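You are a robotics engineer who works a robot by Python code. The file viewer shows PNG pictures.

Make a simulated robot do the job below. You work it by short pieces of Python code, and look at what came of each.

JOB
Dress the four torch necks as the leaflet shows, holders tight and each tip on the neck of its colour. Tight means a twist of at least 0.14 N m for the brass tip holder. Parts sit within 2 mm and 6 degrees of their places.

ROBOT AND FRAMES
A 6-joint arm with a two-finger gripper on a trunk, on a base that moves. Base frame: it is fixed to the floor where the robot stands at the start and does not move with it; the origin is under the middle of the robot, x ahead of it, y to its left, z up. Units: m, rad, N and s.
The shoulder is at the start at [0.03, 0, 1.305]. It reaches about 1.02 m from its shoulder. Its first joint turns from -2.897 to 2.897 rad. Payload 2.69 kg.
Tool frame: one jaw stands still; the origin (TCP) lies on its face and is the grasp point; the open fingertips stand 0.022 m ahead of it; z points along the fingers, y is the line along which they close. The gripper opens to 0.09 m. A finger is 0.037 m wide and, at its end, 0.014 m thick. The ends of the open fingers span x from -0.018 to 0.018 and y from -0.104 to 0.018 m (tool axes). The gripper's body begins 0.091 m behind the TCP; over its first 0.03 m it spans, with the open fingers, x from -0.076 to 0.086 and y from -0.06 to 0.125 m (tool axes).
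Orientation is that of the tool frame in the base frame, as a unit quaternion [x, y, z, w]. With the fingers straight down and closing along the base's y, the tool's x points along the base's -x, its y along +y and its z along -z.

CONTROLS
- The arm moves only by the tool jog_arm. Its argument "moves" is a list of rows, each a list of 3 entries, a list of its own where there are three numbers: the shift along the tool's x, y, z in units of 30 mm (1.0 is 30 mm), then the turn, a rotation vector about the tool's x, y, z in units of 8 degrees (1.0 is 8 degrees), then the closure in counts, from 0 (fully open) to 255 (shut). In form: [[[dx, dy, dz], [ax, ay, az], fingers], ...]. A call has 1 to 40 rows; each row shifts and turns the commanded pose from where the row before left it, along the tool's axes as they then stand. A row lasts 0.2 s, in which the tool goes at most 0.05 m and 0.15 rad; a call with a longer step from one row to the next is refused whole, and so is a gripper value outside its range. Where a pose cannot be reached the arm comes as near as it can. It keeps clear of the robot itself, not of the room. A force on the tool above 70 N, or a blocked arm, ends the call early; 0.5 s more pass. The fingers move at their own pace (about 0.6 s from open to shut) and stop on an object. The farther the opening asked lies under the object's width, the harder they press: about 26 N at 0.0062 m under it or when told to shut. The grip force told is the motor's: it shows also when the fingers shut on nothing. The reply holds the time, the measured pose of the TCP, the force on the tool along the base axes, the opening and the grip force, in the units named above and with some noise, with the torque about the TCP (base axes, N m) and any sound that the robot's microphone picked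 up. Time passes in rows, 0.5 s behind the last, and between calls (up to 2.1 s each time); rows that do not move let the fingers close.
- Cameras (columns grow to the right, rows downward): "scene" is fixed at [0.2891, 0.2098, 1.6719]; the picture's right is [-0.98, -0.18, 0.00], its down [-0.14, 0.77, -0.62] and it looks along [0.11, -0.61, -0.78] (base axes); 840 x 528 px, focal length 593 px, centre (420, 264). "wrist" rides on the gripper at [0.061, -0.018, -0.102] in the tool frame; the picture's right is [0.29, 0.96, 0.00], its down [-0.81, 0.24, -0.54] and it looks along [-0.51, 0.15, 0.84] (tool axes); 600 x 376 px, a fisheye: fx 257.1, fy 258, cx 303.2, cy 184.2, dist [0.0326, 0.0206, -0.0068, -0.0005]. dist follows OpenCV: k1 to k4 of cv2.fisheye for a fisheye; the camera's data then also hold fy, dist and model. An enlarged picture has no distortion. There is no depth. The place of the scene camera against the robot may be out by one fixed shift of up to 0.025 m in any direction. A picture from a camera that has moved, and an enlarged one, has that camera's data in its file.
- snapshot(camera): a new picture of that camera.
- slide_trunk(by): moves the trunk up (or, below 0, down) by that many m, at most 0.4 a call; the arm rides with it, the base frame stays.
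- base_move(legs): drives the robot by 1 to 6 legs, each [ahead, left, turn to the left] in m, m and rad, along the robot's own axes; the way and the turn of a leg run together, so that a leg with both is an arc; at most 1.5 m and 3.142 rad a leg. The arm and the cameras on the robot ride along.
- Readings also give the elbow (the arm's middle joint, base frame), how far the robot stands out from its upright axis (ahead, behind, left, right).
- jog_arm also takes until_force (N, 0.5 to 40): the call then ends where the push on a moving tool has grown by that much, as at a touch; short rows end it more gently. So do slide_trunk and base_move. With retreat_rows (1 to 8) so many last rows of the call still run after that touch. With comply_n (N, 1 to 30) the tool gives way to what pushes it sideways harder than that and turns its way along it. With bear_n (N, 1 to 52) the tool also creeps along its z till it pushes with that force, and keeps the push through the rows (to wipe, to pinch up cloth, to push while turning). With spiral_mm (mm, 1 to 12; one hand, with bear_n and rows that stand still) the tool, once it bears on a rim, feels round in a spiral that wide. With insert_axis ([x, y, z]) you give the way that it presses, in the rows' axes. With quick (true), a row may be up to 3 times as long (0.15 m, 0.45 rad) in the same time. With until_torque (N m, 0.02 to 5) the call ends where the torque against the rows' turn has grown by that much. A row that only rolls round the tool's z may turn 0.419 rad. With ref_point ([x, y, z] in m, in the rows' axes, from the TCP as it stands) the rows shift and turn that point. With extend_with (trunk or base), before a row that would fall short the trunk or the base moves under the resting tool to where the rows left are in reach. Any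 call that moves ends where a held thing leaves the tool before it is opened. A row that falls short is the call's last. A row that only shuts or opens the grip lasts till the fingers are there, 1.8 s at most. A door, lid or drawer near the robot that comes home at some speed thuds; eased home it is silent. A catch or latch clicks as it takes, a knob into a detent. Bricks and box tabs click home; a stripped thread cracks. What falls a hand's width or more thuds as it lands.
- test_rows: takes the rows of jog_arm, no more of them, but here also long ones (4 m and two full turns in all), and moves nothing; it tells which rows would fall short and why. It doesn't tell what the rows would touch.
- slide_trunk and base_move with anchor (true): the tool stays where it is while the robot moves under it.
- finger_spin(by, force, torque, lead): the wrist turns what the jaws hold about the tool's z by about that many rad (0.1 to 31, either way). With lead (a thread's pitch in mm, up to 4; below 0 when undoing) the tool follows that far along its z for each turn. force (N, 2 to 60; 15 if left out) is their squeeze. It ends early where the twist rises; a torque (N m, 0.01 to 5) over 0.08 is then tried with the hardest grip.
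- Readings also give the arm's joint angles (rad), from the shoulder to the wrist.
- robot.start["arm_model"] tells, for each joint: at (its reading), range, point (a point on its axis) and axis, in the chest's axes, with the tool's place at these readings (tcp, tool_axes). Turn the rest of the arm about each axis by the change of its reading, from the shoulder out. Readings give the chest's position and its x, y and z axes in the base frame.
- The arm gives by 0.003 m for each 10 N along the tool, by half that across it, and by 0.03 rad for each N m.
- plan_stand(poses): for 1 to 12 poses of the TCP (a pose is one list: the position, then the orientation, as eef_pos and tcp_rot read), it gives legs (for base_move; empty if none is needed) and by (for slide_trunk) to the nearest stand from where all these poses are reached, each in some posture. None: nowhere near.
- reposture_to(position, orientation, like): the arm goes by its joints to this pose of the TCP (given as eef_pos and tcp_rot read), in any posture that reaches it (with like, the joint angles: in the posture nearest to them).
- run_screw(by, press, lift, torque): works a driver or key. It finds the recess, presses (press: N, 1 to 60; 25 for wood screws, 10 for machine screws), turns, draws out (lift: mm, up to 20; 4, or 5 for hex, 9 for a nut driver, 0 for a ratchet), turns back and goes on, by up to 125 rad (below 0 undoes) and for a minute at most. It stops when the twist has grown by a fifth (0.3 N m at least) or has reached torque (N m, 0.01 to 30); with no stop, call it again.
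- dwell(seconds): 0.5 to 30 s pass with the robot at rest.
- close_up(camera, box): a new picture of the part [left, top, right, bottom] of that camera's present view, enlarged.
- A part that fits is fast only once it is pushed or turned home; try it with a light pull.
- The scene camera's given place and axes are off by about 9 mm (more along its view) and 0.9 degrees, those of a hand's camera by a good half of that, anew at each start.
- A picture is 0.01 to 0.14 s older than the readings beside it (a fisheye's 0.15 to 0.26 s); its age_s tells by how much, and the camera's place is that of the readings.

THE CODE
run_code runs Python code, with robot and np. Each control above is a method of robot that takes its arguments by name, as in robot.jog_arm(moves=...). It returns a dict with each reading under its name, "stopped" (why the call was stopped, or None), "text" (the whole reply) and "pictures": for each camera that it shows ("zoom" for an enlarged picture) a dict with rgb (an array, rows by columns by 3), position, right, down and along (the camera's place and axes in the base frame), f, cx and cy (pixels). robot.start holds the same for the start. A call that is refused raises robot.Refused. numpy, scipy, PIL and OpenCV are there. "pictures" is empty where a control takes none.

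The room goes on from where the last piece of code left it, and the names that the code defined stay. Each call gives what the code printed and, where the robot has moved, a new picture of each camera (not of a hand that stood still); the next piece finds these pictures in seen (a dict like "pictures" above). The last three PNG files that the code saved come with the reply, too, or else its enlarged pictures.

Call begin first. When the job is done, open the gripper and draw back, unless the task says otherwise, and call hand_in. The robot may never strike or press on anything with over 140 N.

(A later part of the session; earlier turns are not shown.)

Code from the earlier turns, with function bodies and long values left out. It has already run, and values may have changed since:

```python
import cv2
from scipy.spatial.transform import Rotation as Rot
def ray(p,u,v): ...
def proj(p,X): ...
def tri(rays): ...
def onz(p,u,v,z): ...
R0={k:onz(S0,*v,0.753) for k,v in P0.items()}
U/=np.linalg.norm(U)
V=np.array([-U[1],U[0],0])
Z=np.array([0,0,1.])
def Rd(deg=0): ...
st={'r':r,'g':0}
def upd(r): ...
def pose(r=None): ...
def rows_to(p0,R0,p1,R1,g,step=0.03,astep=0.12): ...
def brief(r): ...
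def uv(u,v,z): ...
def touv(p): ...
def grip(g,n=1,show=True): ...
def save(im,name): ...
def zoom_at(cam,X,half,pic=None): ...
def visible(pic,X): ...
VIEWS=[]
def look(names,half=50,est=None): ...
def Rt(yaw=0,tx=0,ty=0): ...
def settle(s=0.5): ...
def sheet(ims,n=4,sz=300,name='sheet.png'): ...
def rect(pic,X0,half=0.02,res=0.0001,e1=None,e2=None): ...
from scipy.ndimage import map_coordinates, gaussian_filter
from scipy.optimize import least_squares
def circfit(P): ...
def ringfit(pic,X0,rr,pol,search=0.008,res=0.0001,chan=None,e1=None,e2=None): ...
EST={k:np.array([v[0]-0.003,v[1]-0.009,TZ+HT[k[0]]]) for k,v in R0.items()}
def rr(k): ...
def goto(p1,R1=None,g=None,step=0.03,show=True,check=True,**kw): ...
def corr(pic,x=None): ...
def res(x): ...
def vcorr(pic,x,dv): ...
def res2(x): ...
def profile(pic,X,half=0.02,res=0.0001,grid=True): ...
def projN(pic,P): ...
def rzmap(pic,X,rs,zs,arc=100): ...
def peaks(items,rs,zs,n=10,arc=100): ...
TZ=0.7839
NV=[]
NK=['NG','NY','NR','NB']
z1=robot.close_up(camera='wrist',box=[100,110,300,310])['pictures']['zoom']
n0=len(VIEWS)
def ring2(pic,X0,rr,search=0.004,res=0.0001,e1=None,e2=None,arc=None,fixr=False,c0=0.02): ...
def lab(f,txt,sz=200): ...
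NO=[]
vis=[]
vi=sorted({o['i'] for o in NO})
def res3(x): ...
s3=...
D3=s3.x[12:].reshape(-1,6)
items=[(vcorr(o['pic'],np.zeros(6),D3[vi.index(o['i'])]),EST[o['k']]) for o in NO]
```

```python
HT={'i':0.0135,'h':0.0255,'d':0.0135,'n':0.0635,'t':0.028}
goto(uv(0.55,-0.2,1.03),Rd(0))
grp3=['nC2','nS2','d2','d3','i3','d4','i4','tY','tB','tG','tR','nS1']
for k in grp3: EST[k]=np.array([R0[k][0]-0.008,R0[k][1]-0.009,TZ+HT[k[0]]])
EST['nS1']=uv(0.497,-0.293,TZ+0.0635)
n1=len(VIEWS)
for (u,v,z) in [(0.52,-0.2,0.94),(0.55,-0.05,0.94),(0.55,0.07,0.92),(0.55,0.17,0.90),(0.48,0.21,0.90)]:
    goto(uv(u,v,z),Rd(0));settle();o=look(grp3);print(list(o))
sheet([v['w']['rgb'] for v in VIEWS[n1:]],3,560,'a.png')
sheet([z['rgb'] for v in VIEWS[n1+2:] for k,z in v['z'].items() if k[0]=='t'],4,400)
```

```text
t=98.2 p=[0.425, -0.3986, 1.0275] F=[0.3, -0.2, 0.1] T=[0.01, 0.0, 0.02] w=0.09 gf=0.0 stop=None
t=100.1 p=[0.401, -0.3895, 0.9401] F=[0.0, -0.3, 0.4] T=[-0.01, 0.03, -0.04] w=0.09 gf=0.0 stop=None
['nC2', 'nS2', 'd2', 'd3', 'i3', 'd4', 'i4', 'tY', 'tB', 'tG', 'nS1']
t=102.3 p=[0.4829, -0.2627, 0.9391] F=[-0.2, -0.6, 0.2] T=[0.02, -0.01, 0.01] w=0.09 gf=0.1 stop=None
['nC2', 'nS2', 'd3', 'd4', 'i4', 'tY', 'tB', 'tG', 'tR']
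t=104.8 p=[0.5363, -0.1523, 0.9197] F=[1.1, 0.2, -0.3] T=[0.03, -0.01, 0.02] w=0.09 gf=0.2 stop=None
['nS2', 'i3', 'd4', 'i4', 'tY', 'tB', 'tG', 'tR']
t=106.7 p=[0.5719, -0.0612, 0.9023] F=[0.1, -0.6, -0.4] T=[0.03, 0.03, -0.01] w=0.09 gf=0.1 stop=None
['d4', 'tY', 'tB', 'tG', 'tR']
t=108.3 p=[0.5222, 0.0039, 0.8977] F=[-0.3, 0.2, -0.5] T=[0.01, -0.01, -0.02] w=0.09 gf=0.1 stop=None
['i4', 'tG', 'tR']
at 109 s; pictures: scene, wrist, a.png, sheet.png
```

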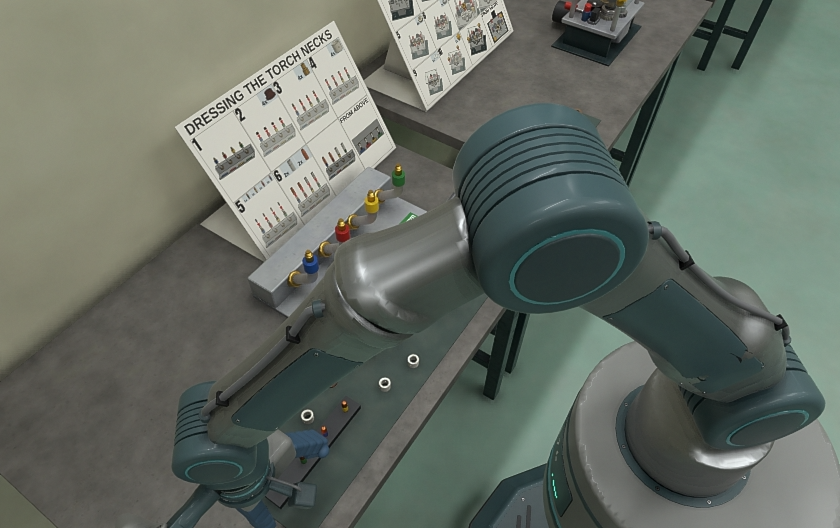

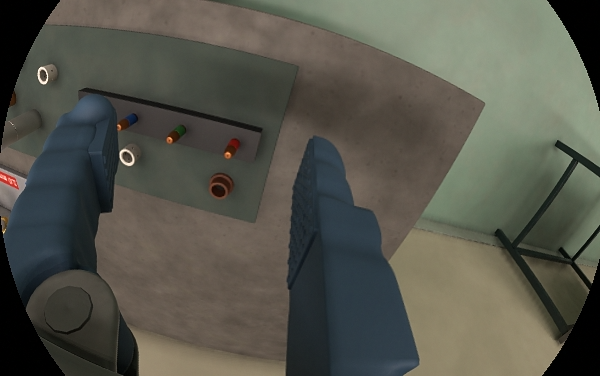

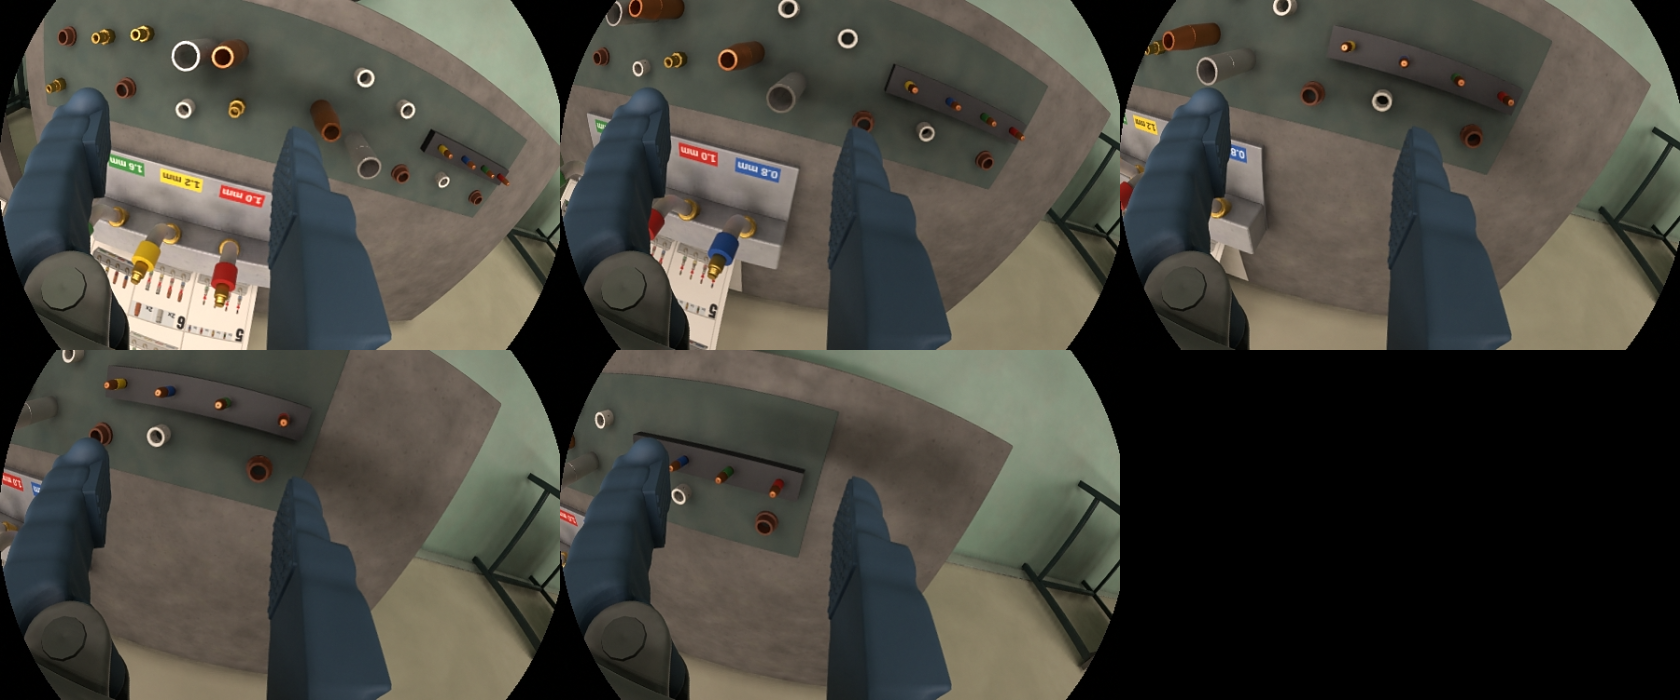

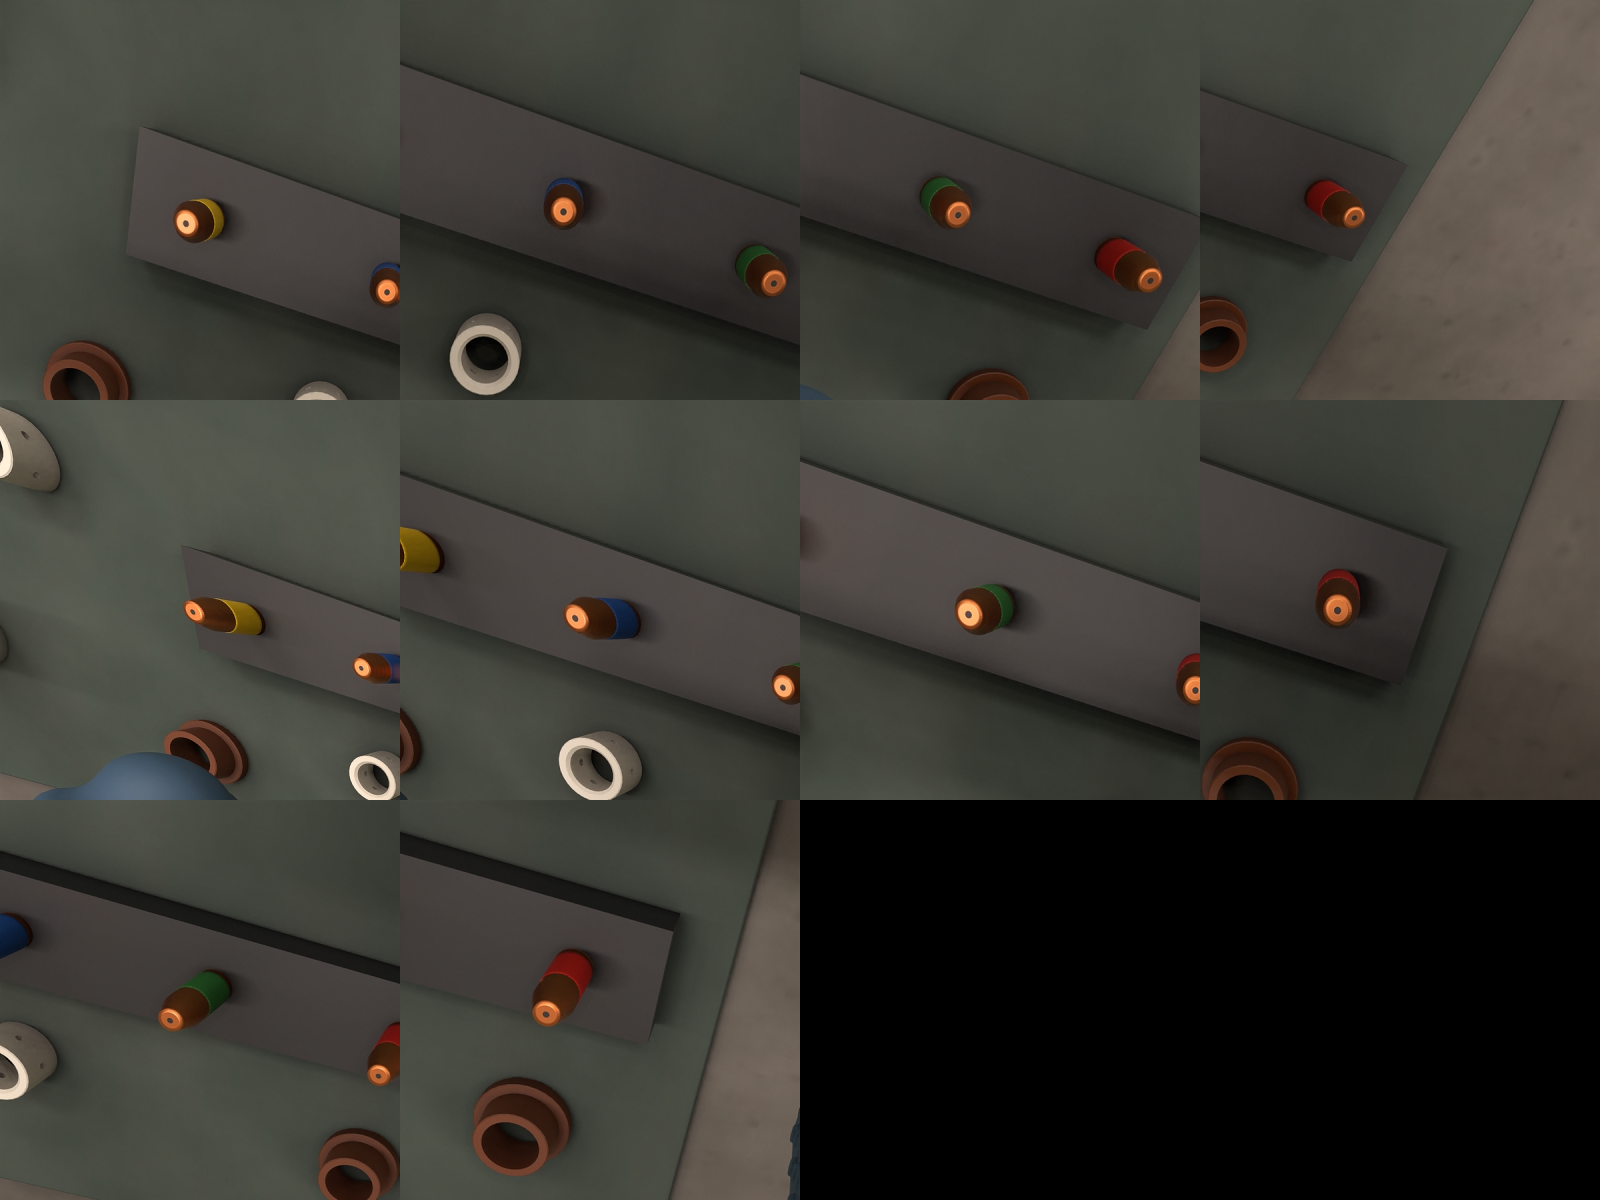

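```python
RAD={'i':0.0072,'d':0.0093,'h':0.006,'nS':0.0102,'nC':0.0067,'t':0.0026,'N':0.0039}
def rad(k): return RAD[k[:2]] if k[0]=='n' else RAD[k[0]]
O4=[];vis=[]
for i in range(n1,len(VIEWS)):
    for k,z in VIEWS[i]['z'].items():
        if k[0]=='t':
            f=ringfit(corr(z),EST[k]+[0,0,0.005],(0.0022,0.003),-1,search=0.014,chan=[0.6,0.4,0])
        else:
            f=ringfit(corr(z),EST[k],(rad(k)-0.0002,rad(k)+0.0002),rr(k)[1],search=0.012)
        if f is None: continue
        f.update(k=k,i=i,pic=corr(z));O4.append(f);vis.append(lab(f,f'{i}{k}',160))
sheet(vis,10,160)
def BA(O,fixz={}):
    ks=sorted({o['k'] for o in O});vi=sorted({o['i'] for o in O});m=3*len(ks)
    def f(x):
        D=x[m:].reshape(-1,6);out=[]
        for o in O:
            oo,d=ray(vcorr(o['pic'],np.zeros(6),D[vi.index(o['i'])]),*o['uv'])
            out.append(np.cross(x[3*ks.index(o['k']):][:3]-oo,d)/0.00007)
        out.append((D/np.array([.0007]*3+[.0015]*3)).ravel())
        out.append(np.array([(x[3*ks.index(k)+2]-z)/0.0003 for k,z in fixz.items() if k in ks]))
        return np.concatenate(out)
    s=least_squares(f,np.r_[np.concatenate([EST[k] for k in ks]),np.zeros(6*len(vi))],x_scale=0.001,loss='soft_l1',f_scale=2)
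    print(np.round(np.linalg.norm(f(s.x)[:3*len(O)].reshape(-1,3),axis=1)*.07,2))
    return {k:s.x[3*i:3*i+3].copy() for i,k in enumerate(ks)},dict(zip(vi,s.x[m:].reshape(-1,6)))
O4g=[o for o in O4 if o['score']>0.7]
E,D4=BA(O4g,{k:TZ+HT[k[0]] for k in grp3 if k[0]!='t'})
for k,v in E.items(): print(k,v,touv(v))
print({i:np.round(d*1000,2) for i,d in D4.items()})
items=[(vcorr(o['pic'],np.zeros(6),D4[o['i']]),E[o['k']]) for o in O4g if o['k'][0]=='t']
print([tuple(map(float,t)) for t in peaks(items,np.arange(0.0015,0.007,0.0001),np.arange(-0.035,0.001,0.0002),10)])
```

```text
[0.01 0.03 0.   0.03 0.   0.09 0.08 0.17 0.06 0.08 0.   0.01 0.04 0.03 0.06 0.1  0.09 0.12 0.07 0.02 0.02 0.   0.02 0.06 0.12 0.15 0.1  0.08 0.06
 0.02 0.08 0.14 0.1  0.05 0.05 0.1 ]
d2 [ 0.3884 -0.3007  0.7974] [ 0.4754 -0.1233  0.7974]
d3 [ 0.4264 -0.2487  0.797 ] [ 0.4899 -0.0606  0.797 ]
d4 [ 0.5342 -0.1713  0.7974] [0.5585 0.0531 0.7974]
i3 [ 0.5176 -0.2416  0.7974] [ 0.5709 -0.0181  0.7974]
i4 [ 0.5831 -0.0827  0.7975] [0.5685 0.1538 0.7975]
nC2 [ 0.4244 -0.3472  0.8474] [ 0.5269 -0.1519  0.8474]
nS1 [ 0.3428 -0.4595  0.8474] [ 0.4961 -0.2873  0.8474]
nS2 [ 0.4655 -0.3096  0.8475] [ 0.5498 -0.1011  0.8475]
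tB [ 0.4977 -0.146   0.8204] [0.515  0.0619 0.8204]
tG [ 0.5177 -0.1003  0.8203] [0.5153 0.1118 0.8203]
tR [ 0.5376 -0.0546  0.8204] [0.5157 0.1616 0.8204]
tY [ 0.4777 -0.1918  0.8204] [0.5146 0.0119 0.8204]
{18: array([-1.03,  0.73,  0.33, -1.1 , -2.02,  1.14]), 19: array([ 0.51,  0.16,  0.7 ,  0.75,  1.97, -0.64]), 20: array([ 0.32,  0.1 , -0.51, -0.23, -1.45,  0.65]), 21: array([-0.02, -0.3 , -0.4 ,  0.75,  0.88,  1.19]), 22: array([ 0.07, -0.7 ,  0.65, -0.15,  0.7 , -1.1 ])}
[(5.0, -0.4, 0.88), (8.8, -24.6, 0.83), (8.8, -10.4, 0.82), (9.2, -22.2, 0.82), (13.0, -33.8, 0.13)]
at 109 s; pictures: sheet.png
```

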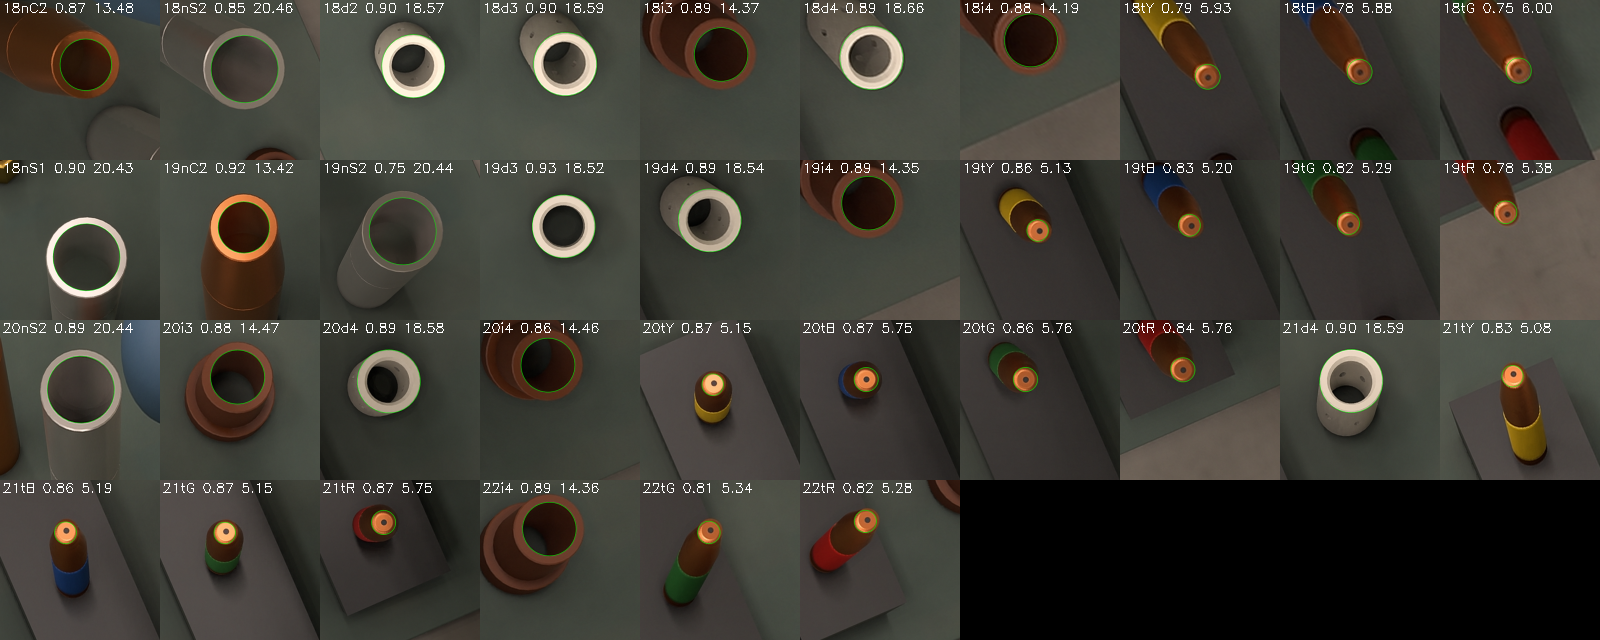

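```python
EST.update(E)
ts=[];Rs_=[]
for v in VIEWS:
    p,R=pose(v['r']);w=v['w']
    ts.append(R.T@(w['position']-p));Rs_.append(R.T@np.column_stack([w['right'],w['down'],w['along']]))
CT=np.mean(ts,0);CR=Rot.from_matrix(np.array(Rs_)).mean().as_matrix();print(CT,np.std(ts,0));print(CR)
def toolpose(pic):
    Rc=Rot.from_matrix(np.column_stack([pic['right'],pic['down'],pic['along']])).as_matrix()
    R=Rc@CR.T;return pic['position']-R@CT,R
def wz(X,half=50):
    w=robot.snapshot(camera='wrist')['pictures']['wrist']
    z=zoom_at('wrist',X,half,w);p,R=toolpose(z)
    q=corr(z);q['tp']=p;q['tR']=R;return q
def locate(k,search=0.004,X=None,r=None,half=50):
    X=EST[k] if X is None else X;r=r or rad(k)
    q=wz(X,half);f=ring2(q,X,(r-0.0001,r+0.0001),search=search);return f
def rel(d,R=None,g=None,n=1,show=False,**kw):
    """shift by d (base axes) from the commanded pose"""
    if g is not None: st['g']=g
    R=pose()[1];d=R.T@np.array(d,float)/n
    r=upd(robot.jog_arm(moves=[[(d/0.03).tolist(),[0,0,0],st['g']]]*n,**kw))
    if show:print(brief(r))
    return r
def gw(w): return int(round(255*(1-w/0.0893)))
goto(uv(0.5685,0.175,0.88),Rd(0),g=gw(0.036))
goto(uv(0.5685,0.172,0.85),Rd(0));settle()
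prev=None
for d in [(0,0),(0,1),(0,1),(0,-1),(0,-1),(0,-1),(0,.5),(0,.5),(1,0),(1,0),(-1,0),(-1,0),(-1,0),(.5,0),(.5,0)]:
    rel((d[0]*U+d[1]*V)*0.001)
    f=locate('i4');p=f['pic']['tp']
    cur=(touv(p)*1000,touv(p-f['X'])*1000)
    if prev is None:prev=cur
    print(d,'read',np.round(cur[0]-prev[0],2),'seen',np.round(cur[1]-prev[1],2),round(f['score'],2),round(f['r']*2000,2))
save(f['pic']['rgb'],'a.png')
```

```text
[ 0.0612 -0.0187 -0.1021] [0.0009 0.0008 0.0007]
[[ 0.288  -0.8082 -0.5136]
 [ 0.9576  0.2429  0.1547]
 [-0.0002 -0.5364  0.8439]]
t=110.0 p=[0.5918, -0.065, 0.8816] F=[-0.5, 0.5, -0.4] T=[-0.01, -0.02, -0.01] w=0.0368 gf=0.1 stop=None
t=111.0 p=[0.5898, -0.0628, 0.8487] F=[-0.2, 0.7, -0.2] T=[0.01, -0.01, -0.02] w=0.0368 gf=0.1 stop=None
(0, 0) read [0. 0. 0.] seen [0. 0. 0.] 0.97 14.49
(0, 1) read [-0.1  -0.04 -0.01] seen [-0.01 -0.01 -0.01] 0.97 14.48
(0, 1) read [1.68 0.76 0.29] seen [-0.17 -0.02  0.29] 0.97 14.52
(0, -1) read [ 2.38  1.3  -1.49] seen [ 1.12  0.89 -1.49] 0.97 14.36
(0, -1) read [ 2.78  0.18 -1.23] seen [ 1.2   0.26 -1.23] 0.97 14.44
(0, -1) read [ 1.3  -1.03 -0.08] seen [ 0.   -1.   -0.08] 0.97 14.6
(0, 0.5) read [ 1.28 -1.05 -0.2 ] seen [ 0.77 -1.65 -0.2 ] 0.97 14.52
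(0, 0.5) read [ 1.06 -0.83 -0.61] seen [ 0.85 -1.59 -0.61] 0.97 14.48
(1, 0) read [ 3.28 -1.74 -1.64] seen [ 1.02 -1.29 -1.64] 0.97 14.43
(1, 0) read [ 2.72 -1.23 -0.99] seen [ 1.82 -1.28 -0.99] 0.97 14.52
(-1, 0) read [ 2.67 -1.15 -1.3 ] seen [ 2.66 -1.86 -1.3 ] 0.97 14.43
(-1, 0) read [ 0.5  -0.13 -0.56] seen [ 0.67 -1.06 -0.56] 0.97 14.45
(-1, 0) read [ 1.07 -0.66 -0.69] seen [ 0.39 -0.92 -0.69] 0.97 14.49
(0.5, 0) read [ 1.24 -0.59 -0.9 ] seen [-0.27 -1.19 -0.9 ] 0.97 14.38
(0.5, 0) read [ 0.82 -0.99 -1.25] seen [-0.25 -1.09 -1.25] 0.97 14.39
at 118 s; pictures: scene, wrist, a.png
```

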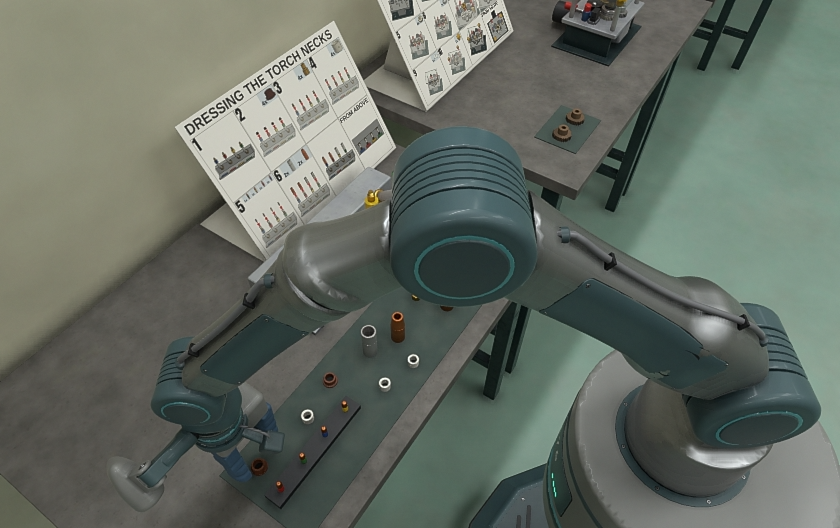

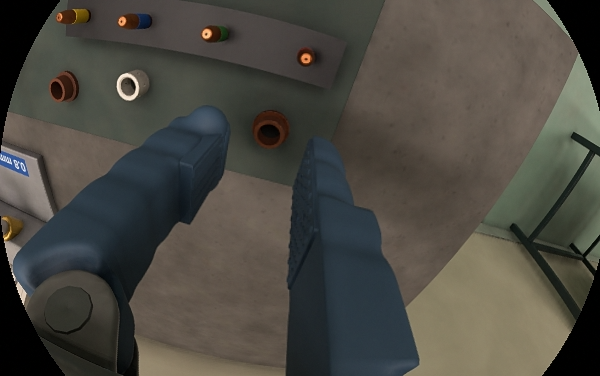

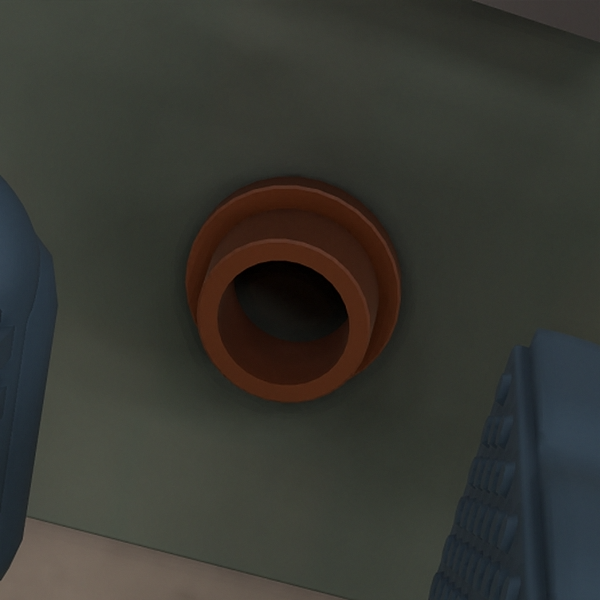

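```python
prev=None;cum=np.zeros(2);out=[]
for d in [(0,0),(0,1),(0,1),(0,1),(0,-1),(0,-1),(0,-1),(0,.5),(0,.5),(0,-1),(1,0),(1,0),(1,0),(-1,0),(-1,0),(-1,0),(.5,0),(.5,0),(-1,0)]:
    r=rel((d[0]*U+d[1]*V)*0.001);cum+=d
    f=locate('i4');q=f['pic']
    dv=f['X']-q['position'];dt=q['tR'].T@dv
    a=dt/dt[2]*0.1525
    b=dt*0.00723/f['r']
    cur=(touv(np.array(r['eef_pos']))*1000,touv(q['tp'])*1000,a*1000,b*1000,Rot.from_matrix(Rd(0).T@q['tR']).as_rotvec()*1000,Rot.from_matrix(Rd(0).T@pose()[1]).as_rotvec()*1000)
    if prev is None:prev=cur
    print(cum,'eef',np.round(cur[0]-prev[0],1),'pic',np.round(cur[1]-prev[1],1),'seen',np.round((cur[2]-prev[2])[:2]*[1,-1],2),np.round(cur[3][2],1),'rot',np.round(cur[4],1),np.round(cur[5],0),r['joint angles'][:2])
```

```text
[0. 0.] eef [0. 0. 0.] pic [0. 0. 0.] seen [ 0. -0.] 149.3 rot [-2.7 -0.9 -0.6] [-2. -2. -0.] [-0.185, 0.81]
[0. 1.] eef [-0.6  1.2  0.4] pic [ 1.2  0.7 -0.3] seen [-0.09  0.08] 149.6 rot [-2.8 -0.7 -0.4] [-2. -2. -0.] [-0.185, 0.813]
[0. 2.] eef [0.4 1.7 0.3] pic [1.4 2.2 0. ] seen [0.48 0.94] 149.3 rot [-3.1 -1.1  0.4] [-2. -2. -0.] [-0.187, 0.813]
[0. 3.] eef [ 0.4  4.  -0.2] pic [1.3 3.6 0.4] seen [0.69 2.9 ] 149.2 rot [-2.5 -1.8 -2.8] [-2. -2. -0.] [-0.188, 0.815]
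[0. 2.] eef [ 0.3  3.9 -0.3] pic [1.2 3.5 0.3] seen [0.13 3.04] 148.7 rot [-2.5 -1.8 -2.9] [-2. -2. -0.] [-0.188, 0.815]
[0. 1.] eef [0.8 2.3 0.6] pic [-0.4  2.5  0.7] seen [0.07 3.03] 148.9 rot [-4.2 -0.8 -0.5] [-2. -2. -0.] [-0.187, 0.812]
[0. 0.] eef [-0.7  1.3  0.2] pic [0.7 1.2 0.4] seen [-0.11  1.83] 149.6 rot [-3.4 -0.  -0.6] [-2. -2. -0.] [-0.185, 0.812]
[0.  0.5] eef [-0.8  1.3  0.1] pic [0.6 1.1 0.4] seen [0.09 1.11] 149.2 rot [-3.3  0.  -0.5] [-2. -2. -0.] [-0.185, 0.812]
[0. 1.] eef [-0.8  1.4  0.2] pic [0.6 1.1 0.4] seen [0.01 1.16] 149.2 rot [-3.3 -0.  -0.5] [-2. -2. -0.] [-0.185, 0.812]
[0. 0.] eef [1.1 0.  0.7] pic [ 1.   0.7 -1. ] seen [-0.27  0.23] 149.8 rot [-3.4 -0.1  0.2] [-2. -2. -0.] [-0.183, 0.812]
[1. 0.] eef [0.9 0.8 0.2] pic [ 2.7 -0.3  0.8] seen [-0.   -0.08] 148.9 rot [-1.8 -0.8 -0.9] [-2. -2. -0.] [-0.183, 0.813]
[2. 0.] eef [0.8 0.7 0. ] pic [ 2.6 -0.4  0.7] seen [ 1.78 -0.01] 149.4 rot [-1.6 -0.5 -0.8] [-2. -2. -0.] [-0.183, 0.813]
[3. 0.] eef [ 3.6  0.5 -0.5] pic [4.8 0.7 0.2] seen [ 1.55 -0.04] 149.5 rot [-2.8 -0.1 -0.4] [-2. -2. -0.] [-0.182, 0.815]
[2. 0.] eef [ 3.3  0.6 -0.9] pic [ 4.5  0.9 -0.3] seen [ 2.71 -0.02] 149.2 rot [-2.8 -0.  -0.3] [-2. -2. -0.] [-0.182, 0.815]
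[1. 0.] eef [ 2.  -0.3  0.2] pic [ 2.1  0.8 -0.8] seen [ 1.51 -0.13] 149.3 rot [-1.5  0.4 -0.3] [-2. -2. -0.] [-0.183, 0.813]
[0. 0.] eef [0.7 1.3 1. ] pic [1.6 0.4 0.6] seen [ 0.39 -0.19] 149.3 rot [-3.3 -0.5 -1.2] [-2. -2. -0.] [-0.183, 0.81]
[0.5 0. ] eef [0.4 1.5 0.7] pic [1.3 0.6 0.2] seen [0.05 0.08] 149.3 rot [-3.2 -0.4 -1.2] [-2. -2. -0.] [-0.185, 0.812]
[1. 0.] eef [1.1 1.5 0.2] pic [0.7 2.1 1.4] seen [-0.04  0.15] 149.3 rot [-5.2 -1.8 -0.1] [-2. -2. -0.] [-0.185, 0.812]
[0. 0.] eef [0.  1.7 0.8] pic [-0.3  0.9  0.3] seen [0.93 1.06] 149.9 rot [-3.3 -1.6 -1.7] [-2. -2. -0.] [-0.185, 0.812]
at 126 s; pictures: scene, wrist, 395_zoom.png, 398_zoom.png, 401_zoom.png
```

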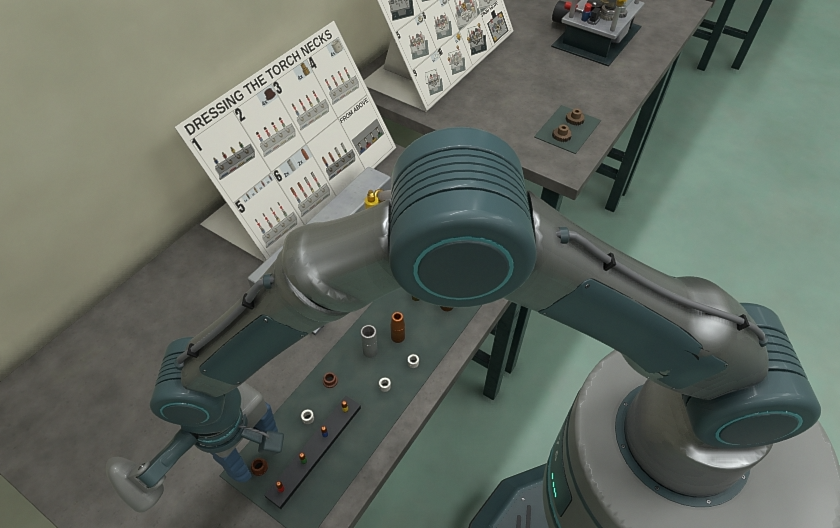

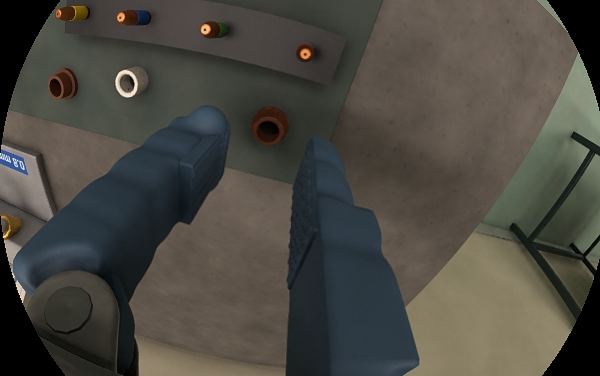

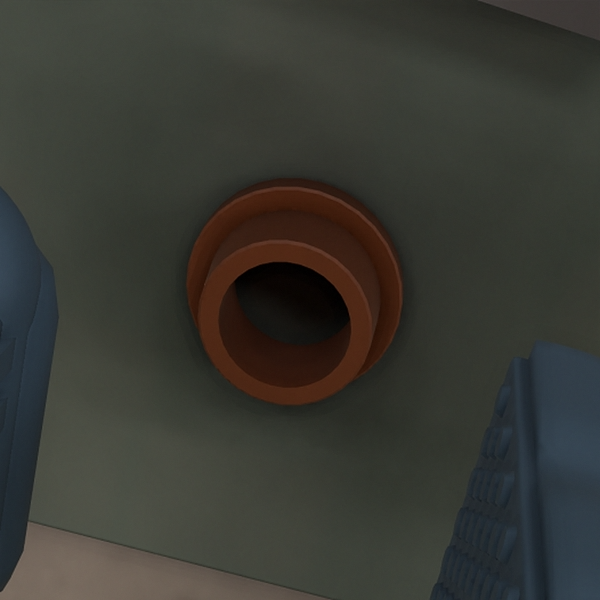

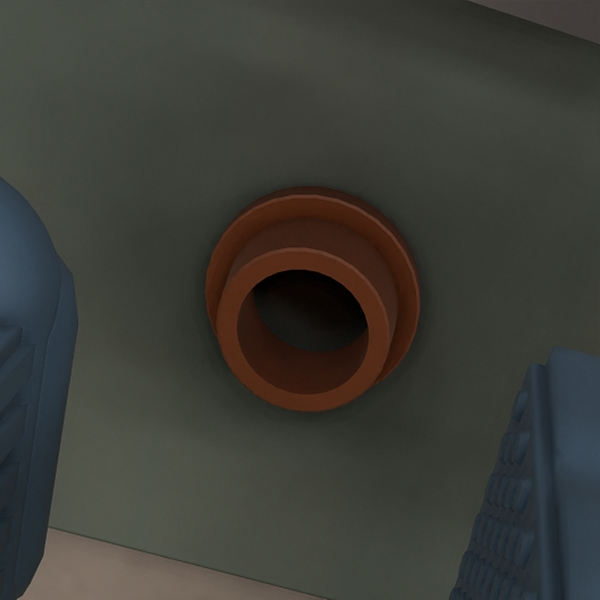

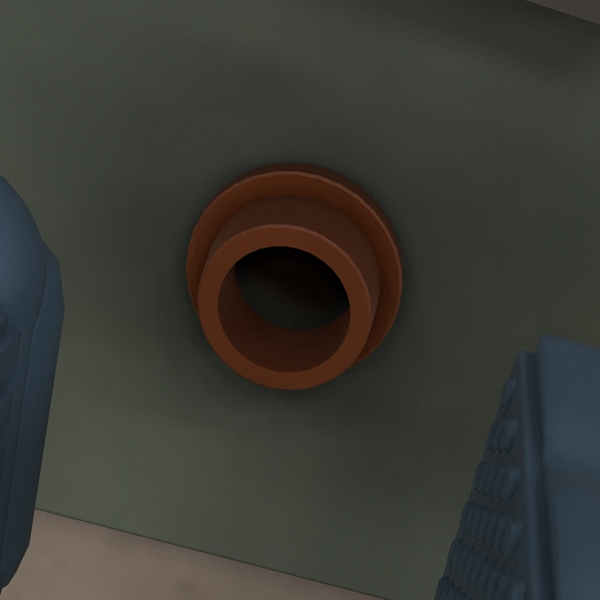

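```python
prev=None;cum=np.zeros(2)
for d in [(0,0),(0,1),(0,1),(0,-.3),(0,-.3),(0,-1.4),(1,0),(.3,0),(-.3,0),(-.3,0),(-.7,0),(0,5),(0,-5),(5,0),(-5,0)]:
    r=rel((d[0]*U+d[1]*V)*0.001);cum+=d;r=settle(0.6)
    f=locate('i4');q=f['pic']
    dv=f['X']-q['position'];dt=q['tR'].T@dv
    a=dt/dt[2]*0.1493
    b=dt*0.00723/f['r']
    cur=(touv(np.array(r['eef_pos']))*1000,touv(q['tp'])*1000,a*1000,b*1000,Rot.from_matrix(Rd(0).T@q['tR']).as_rotvec()*1000)
    if prev is None:prev=cur
    print(np.round(cum,1),'eef',np.round(cur[0]-prev[0],1),'pic',np.round(cur[1]-prev[1],1),'seen',np.round((cur[2]-prev[2])[:2]*[1,-1],2),np.round(cur[3][2],1),'rot',np.round(cur[4],1))
save(f['vis'],'a.png')
```

```text
[0. 0.] eef [0. 0. 0.] pic [0. 0. 0.] seen [ 0. -0.] 149.6 rot [-3.5 -1.8 -1.6]
[0. 1.] eef [-0.2  0.2 -0.4] pic [-0.2  0.2 -0.4] seen [-0.37  0.18] 149.1 rot [-3.5 -1.8 -1.7]
[0. 2.] eef [ 1.   0.9 -1.4] pic [ 1.5  2.1 -0.1] seen [-0.    1.03] 149.2 rot [-5.2 -0.5 -1.8]
[0.  1.7] eef [ 1.   0.9 -1.4] pic [ 1.6  2.1 -0. ] seen [0.05 1.05] 149.2 rot [-5.3 -0.6 -1.8]
[0.  1.4] eef [ 1.   0.9 -1.4] pic [ 1.6  2.1 -0. ] seen [0.06 1.04] 149.2 rot [-5.3 -0.6 -1.8]
[0. 0.] eef [-0.1 -3.2 -0.4] pic [ 1.4 -1.   0. ] seen [ 0.12 -0.8 ] 149.7 rot [-3.2 -2.  -0.3]
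[1. 0.] eef [ 0.7 -1.8 -0.1] pic [ 2.  -0.7  0.3] seen [ 1.17 -0.81] 149.1 rot [-2.9 -2.7 -0.5]
[1.3 0. ] eef [ 0.7 -1.8 -0.1] pic [ 2.  -0.7  0.3] seen [ 1.16 -0.81] 149.2 rot [-2.9 -2.7 -0.5]
[1. 0.] eef [ 0.7 -1.8  0. ] pic [ 2.  -0.7  0.3] seen [ 1.18 -0.81] 149.1 rot [-3.  -2.7 -0.5]
[0.7 0. ] eef [ 0.7 -1.8 -0.1] pic [ 2.  -0.7  0.3] seen [ 1.18 -0.81] 149.1 rot [-2.9 -2.7 -0.5]
[0. 0.] eef [ 0.5 -2.2 -1.2] pic [ 1.9 -1.5 -0.2] seen [ 0.04 -1.06] 148.9 rot [-2.9 -1.8  1. ]
[0. 5.] eef [-1.7  4.6 -0.2] pic [0.1 3.8 0.8] seen [-0.4   4.66] 149.1 rot [-1.7 -1.6  1.4]
[0. 0.] eef [ 0.3 -1.5  0.3] pic [ 0.5 -0.  -0.2] seen [-0.45 -0.96] 149.1 rot [-3.4 -0.3 -0.5]
[5. 0.] eef [ 4.6 -1.4 -2.1] pic [ 6.5 -0.4 -0.2] seen [ 5.21 -0.82] 148.7 rot [-4.  -0.9 -0.6]
[0. 0.] eef [ 0.3 -1.5 -1.6] pic [ 0.6  0.  -1.5] seen [-0.36 -0.69] 148.0 rot [-3.4 -0.8  2.4]
at 142 s; pictures: scene, wrist, a.png
```

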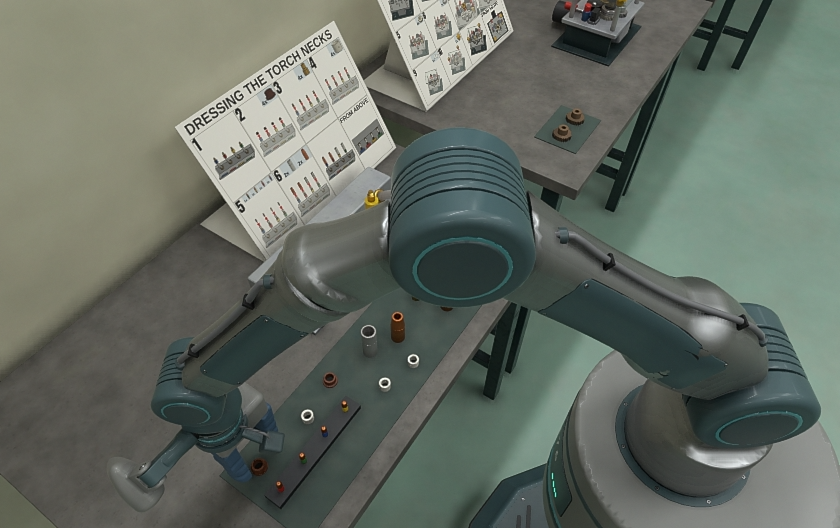

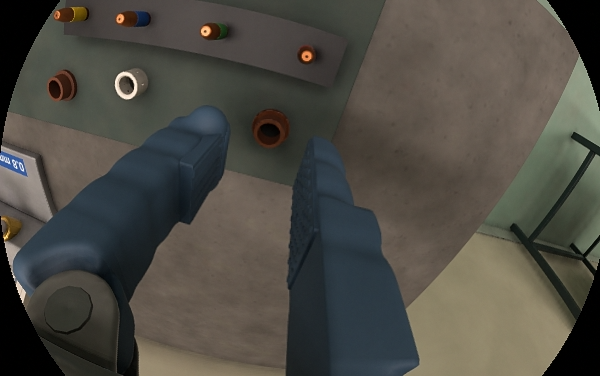

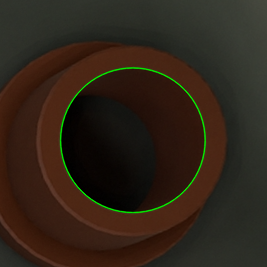

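```python
def mf(s=0.6):
    r=settle(s);return np.array(r.get('mean force',r['contact_force']))
F0=mf()
r=rel([0,0,0.814-0.8487],n=4,show=True)
r=rel([0,0,-0.014],n=20,until_force=2.5,show=True);print(r['text'])
print(mf(),F0,st['r']['eef_pos'])
f=locate('i4',half=70);q=f['pic']
dt=q['tR'].T@(q['position']+(f['X']-q['position'])*0.00723/f['r']-q['tp']);print('ins top in tool',dt*1000,f['r'],q['tp'])
save(q['rgb'],'a.png')
```

```text
t=143.6 p=[0.5902, -0.0648, 0.8132] F=[0.2, -0.1, 0.1] T=[0.04, 0.01, 0.0] w=0.0368 gf=0.0 stop=None
t=147.2 p=[0.5897, -0.0642, 0.8044] F=[0.8, -1.1, 1.6] T=[-0.01, -0.01, 0.0] w=0.0368 gf=0.1 stop=stopped in row 15: the force on the tool changed by as much as was asked; the commanded pose now lies on the row's line, as far along as the tool got
time_s: 147.2
eef_pos: [0.5897, -0.0642, 0.8044]
tcp_rot: [0.201, 0.98, 0.001, 0.001]
contact_force: [0.8, -1.1, 1.6]
torque: [-0.01, -0.01, 0.0]
gripper_width: 0.0368
grasp_force: 0.1
joint angles: [-0.185, 0.887, 0.0, 1.613, 0.003, 0.637, 0.588]
elbow: [0.3336, -0.1112, 1.3229]
joints allow a turn about the tool's z of: [2.269, -3.491]
trunk travel left (down, up): [-0.165, 0.375]
robot x, y, heading: [-0.0294, -0.1747, -0.0]
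stands out: [0.749, 0.27, 0.27, 0.27]
chest position: [-0.0254, -0.1758, 1.0953]
chest axes: [[1.0, 0.0015, -0.0036], [-0.0015, 1.0, -0.0005], [0.0036, 0.0005, 1.0]]
stopped in row 15: the force on the tool changed by as much as was asked; the commanded pose now lies on the row's line, as far along as the tool got
[ 0.29 -1.22  1.1 ] [0.   0.34 0.36] [0.5897, -0.0642, 0.8044]
ins top in tool [ -1.2933 -19.4283   7.7178] 0.007268022027953388 [ 0.5897 -0.0628  0.8058]
at 148 s; pictures: scene, wrist, a.png
```

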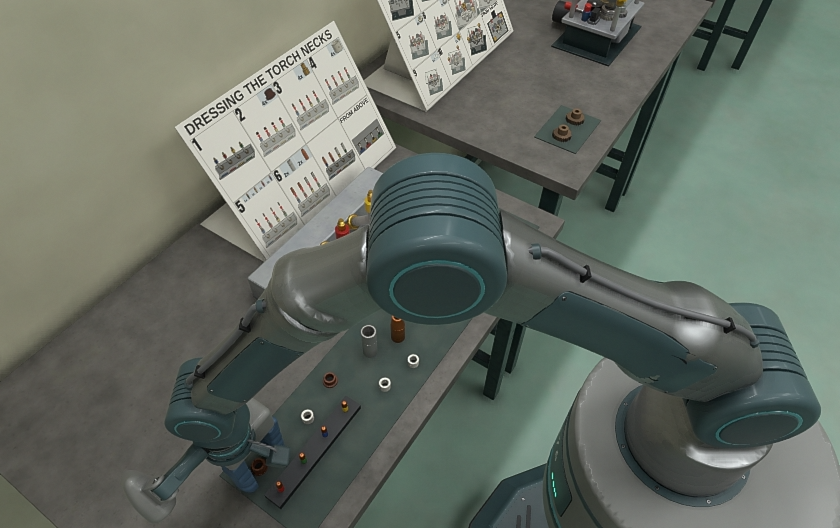

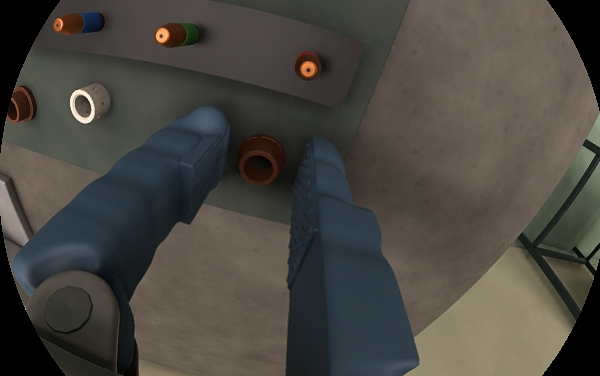

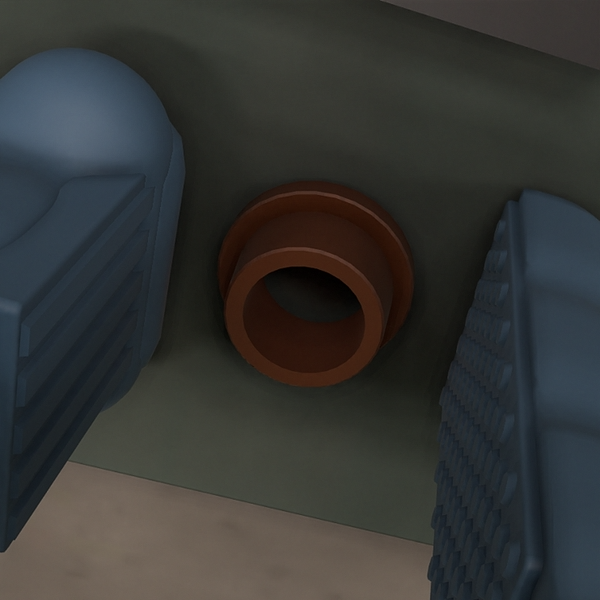

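```python
RTRUE={'i':0.00723,'d':0.00928,'h':0.00596,'nS':0.01022,'nC':0.00672,'t':0.0026,'N':0.0039}
def rtrue(k): return RTRUE[k[:2]] if k[0]=='n' else RTRUE[k[0]]
def gpose(B,yaw,th,s,h,ht):
    R=Rt(yaw,-th);yh=Rd(yaw)[:,1];z=R[:,2]
    Q=B+s*yh+h*Z;T=Q+z*((B[2]+ht-Q[2])/z[2])
    return T-0.022*z,R
def seen_rel(k,X=None,search=0.004,half=50,usez=False,r=None):
    r=r or rtrue(k)
    f=locate(k,search,X,r,half);q=f['pic']
    sc=1 if usez else r/f['r']
    return q['position']+(f['X']-q['position'])*sc-q['tp'],f
def capsule(w):
    y=-(w+0.0094);return y,-0.085+np.sqrt(0.0936**2-(0.049+y)**2)
rel([0,0,0.03],n=2)
k='i4';B=EST[k]-HT['i']*Z
pg,Rg=gpose(B,0,11,0.0125+0.0013,0.0035,0.002)
goto(pg+0.022*Z,Rg,g=gw(0.0255),step=0.01);settle()
d,f=seen_rel(k);want=EST[k]-pg
err=d-want;print('to go',touv(err)*1000,f['score'],f['r'],st['r']['gripper_width'])
save(f['pic']['rgb'],'a.png')
```

```text
t=149.3 p=[0.5873, -0.0748, 0.8292] F=[-0.1, 0.2, -0.4] T=[0.0, 0.0, 0.01] w=0.0256 gf=0.0 stop=None
to go [ -0.579    0.0781 -22.1795] 0.9425663352012634 0.007229903159022891 0.0256
at 150 s; pictures: scene, wrist, a.png
```

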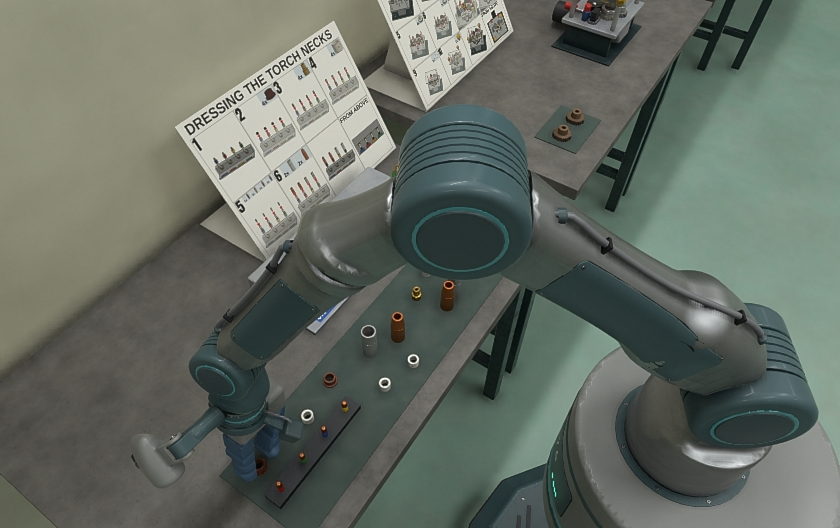

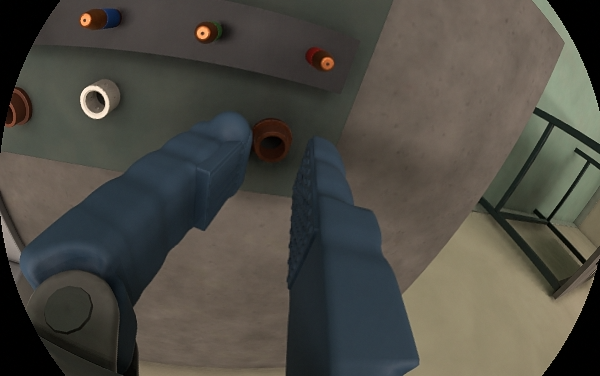

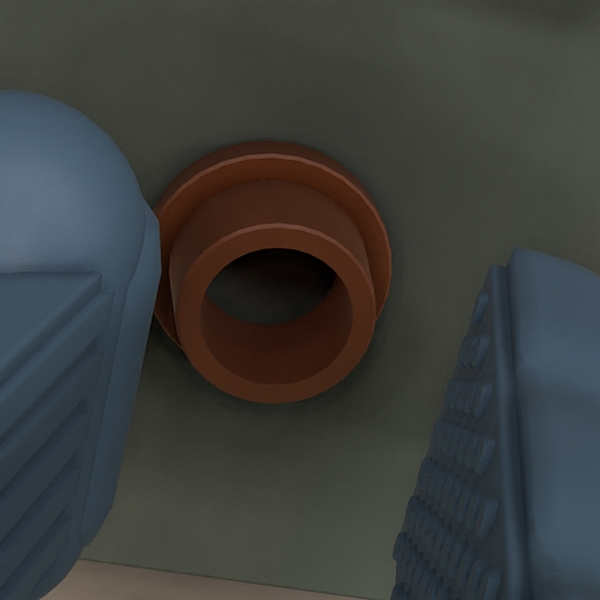

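```python
rel(err+0.006*Z,n=4)
r=rel([0,0,-0.0084],n=12,until_force=2.5,show=True)
print(mf())
d,f=seen_rel(k,half=60);print('to go',touv(d-want)*1000,f['score'],f['r'])
save(f['pic']['rgb'],'a.png')
```

```text
t=153.6 p=[0.5857, -0.0724, 0.8056] F=[-1.7, -0.6, -0.2] T=[0.01, 0.0, 0.02] w=0.0256 gf=0.1 stop=None
[ 0.03  0.14 -0.02]
to go [ 0.8433 -0.4788  1.301 ] 0.9140568971633911 0.00725524737841598
at 154 s; pictures: scene, wrist, a.png
```

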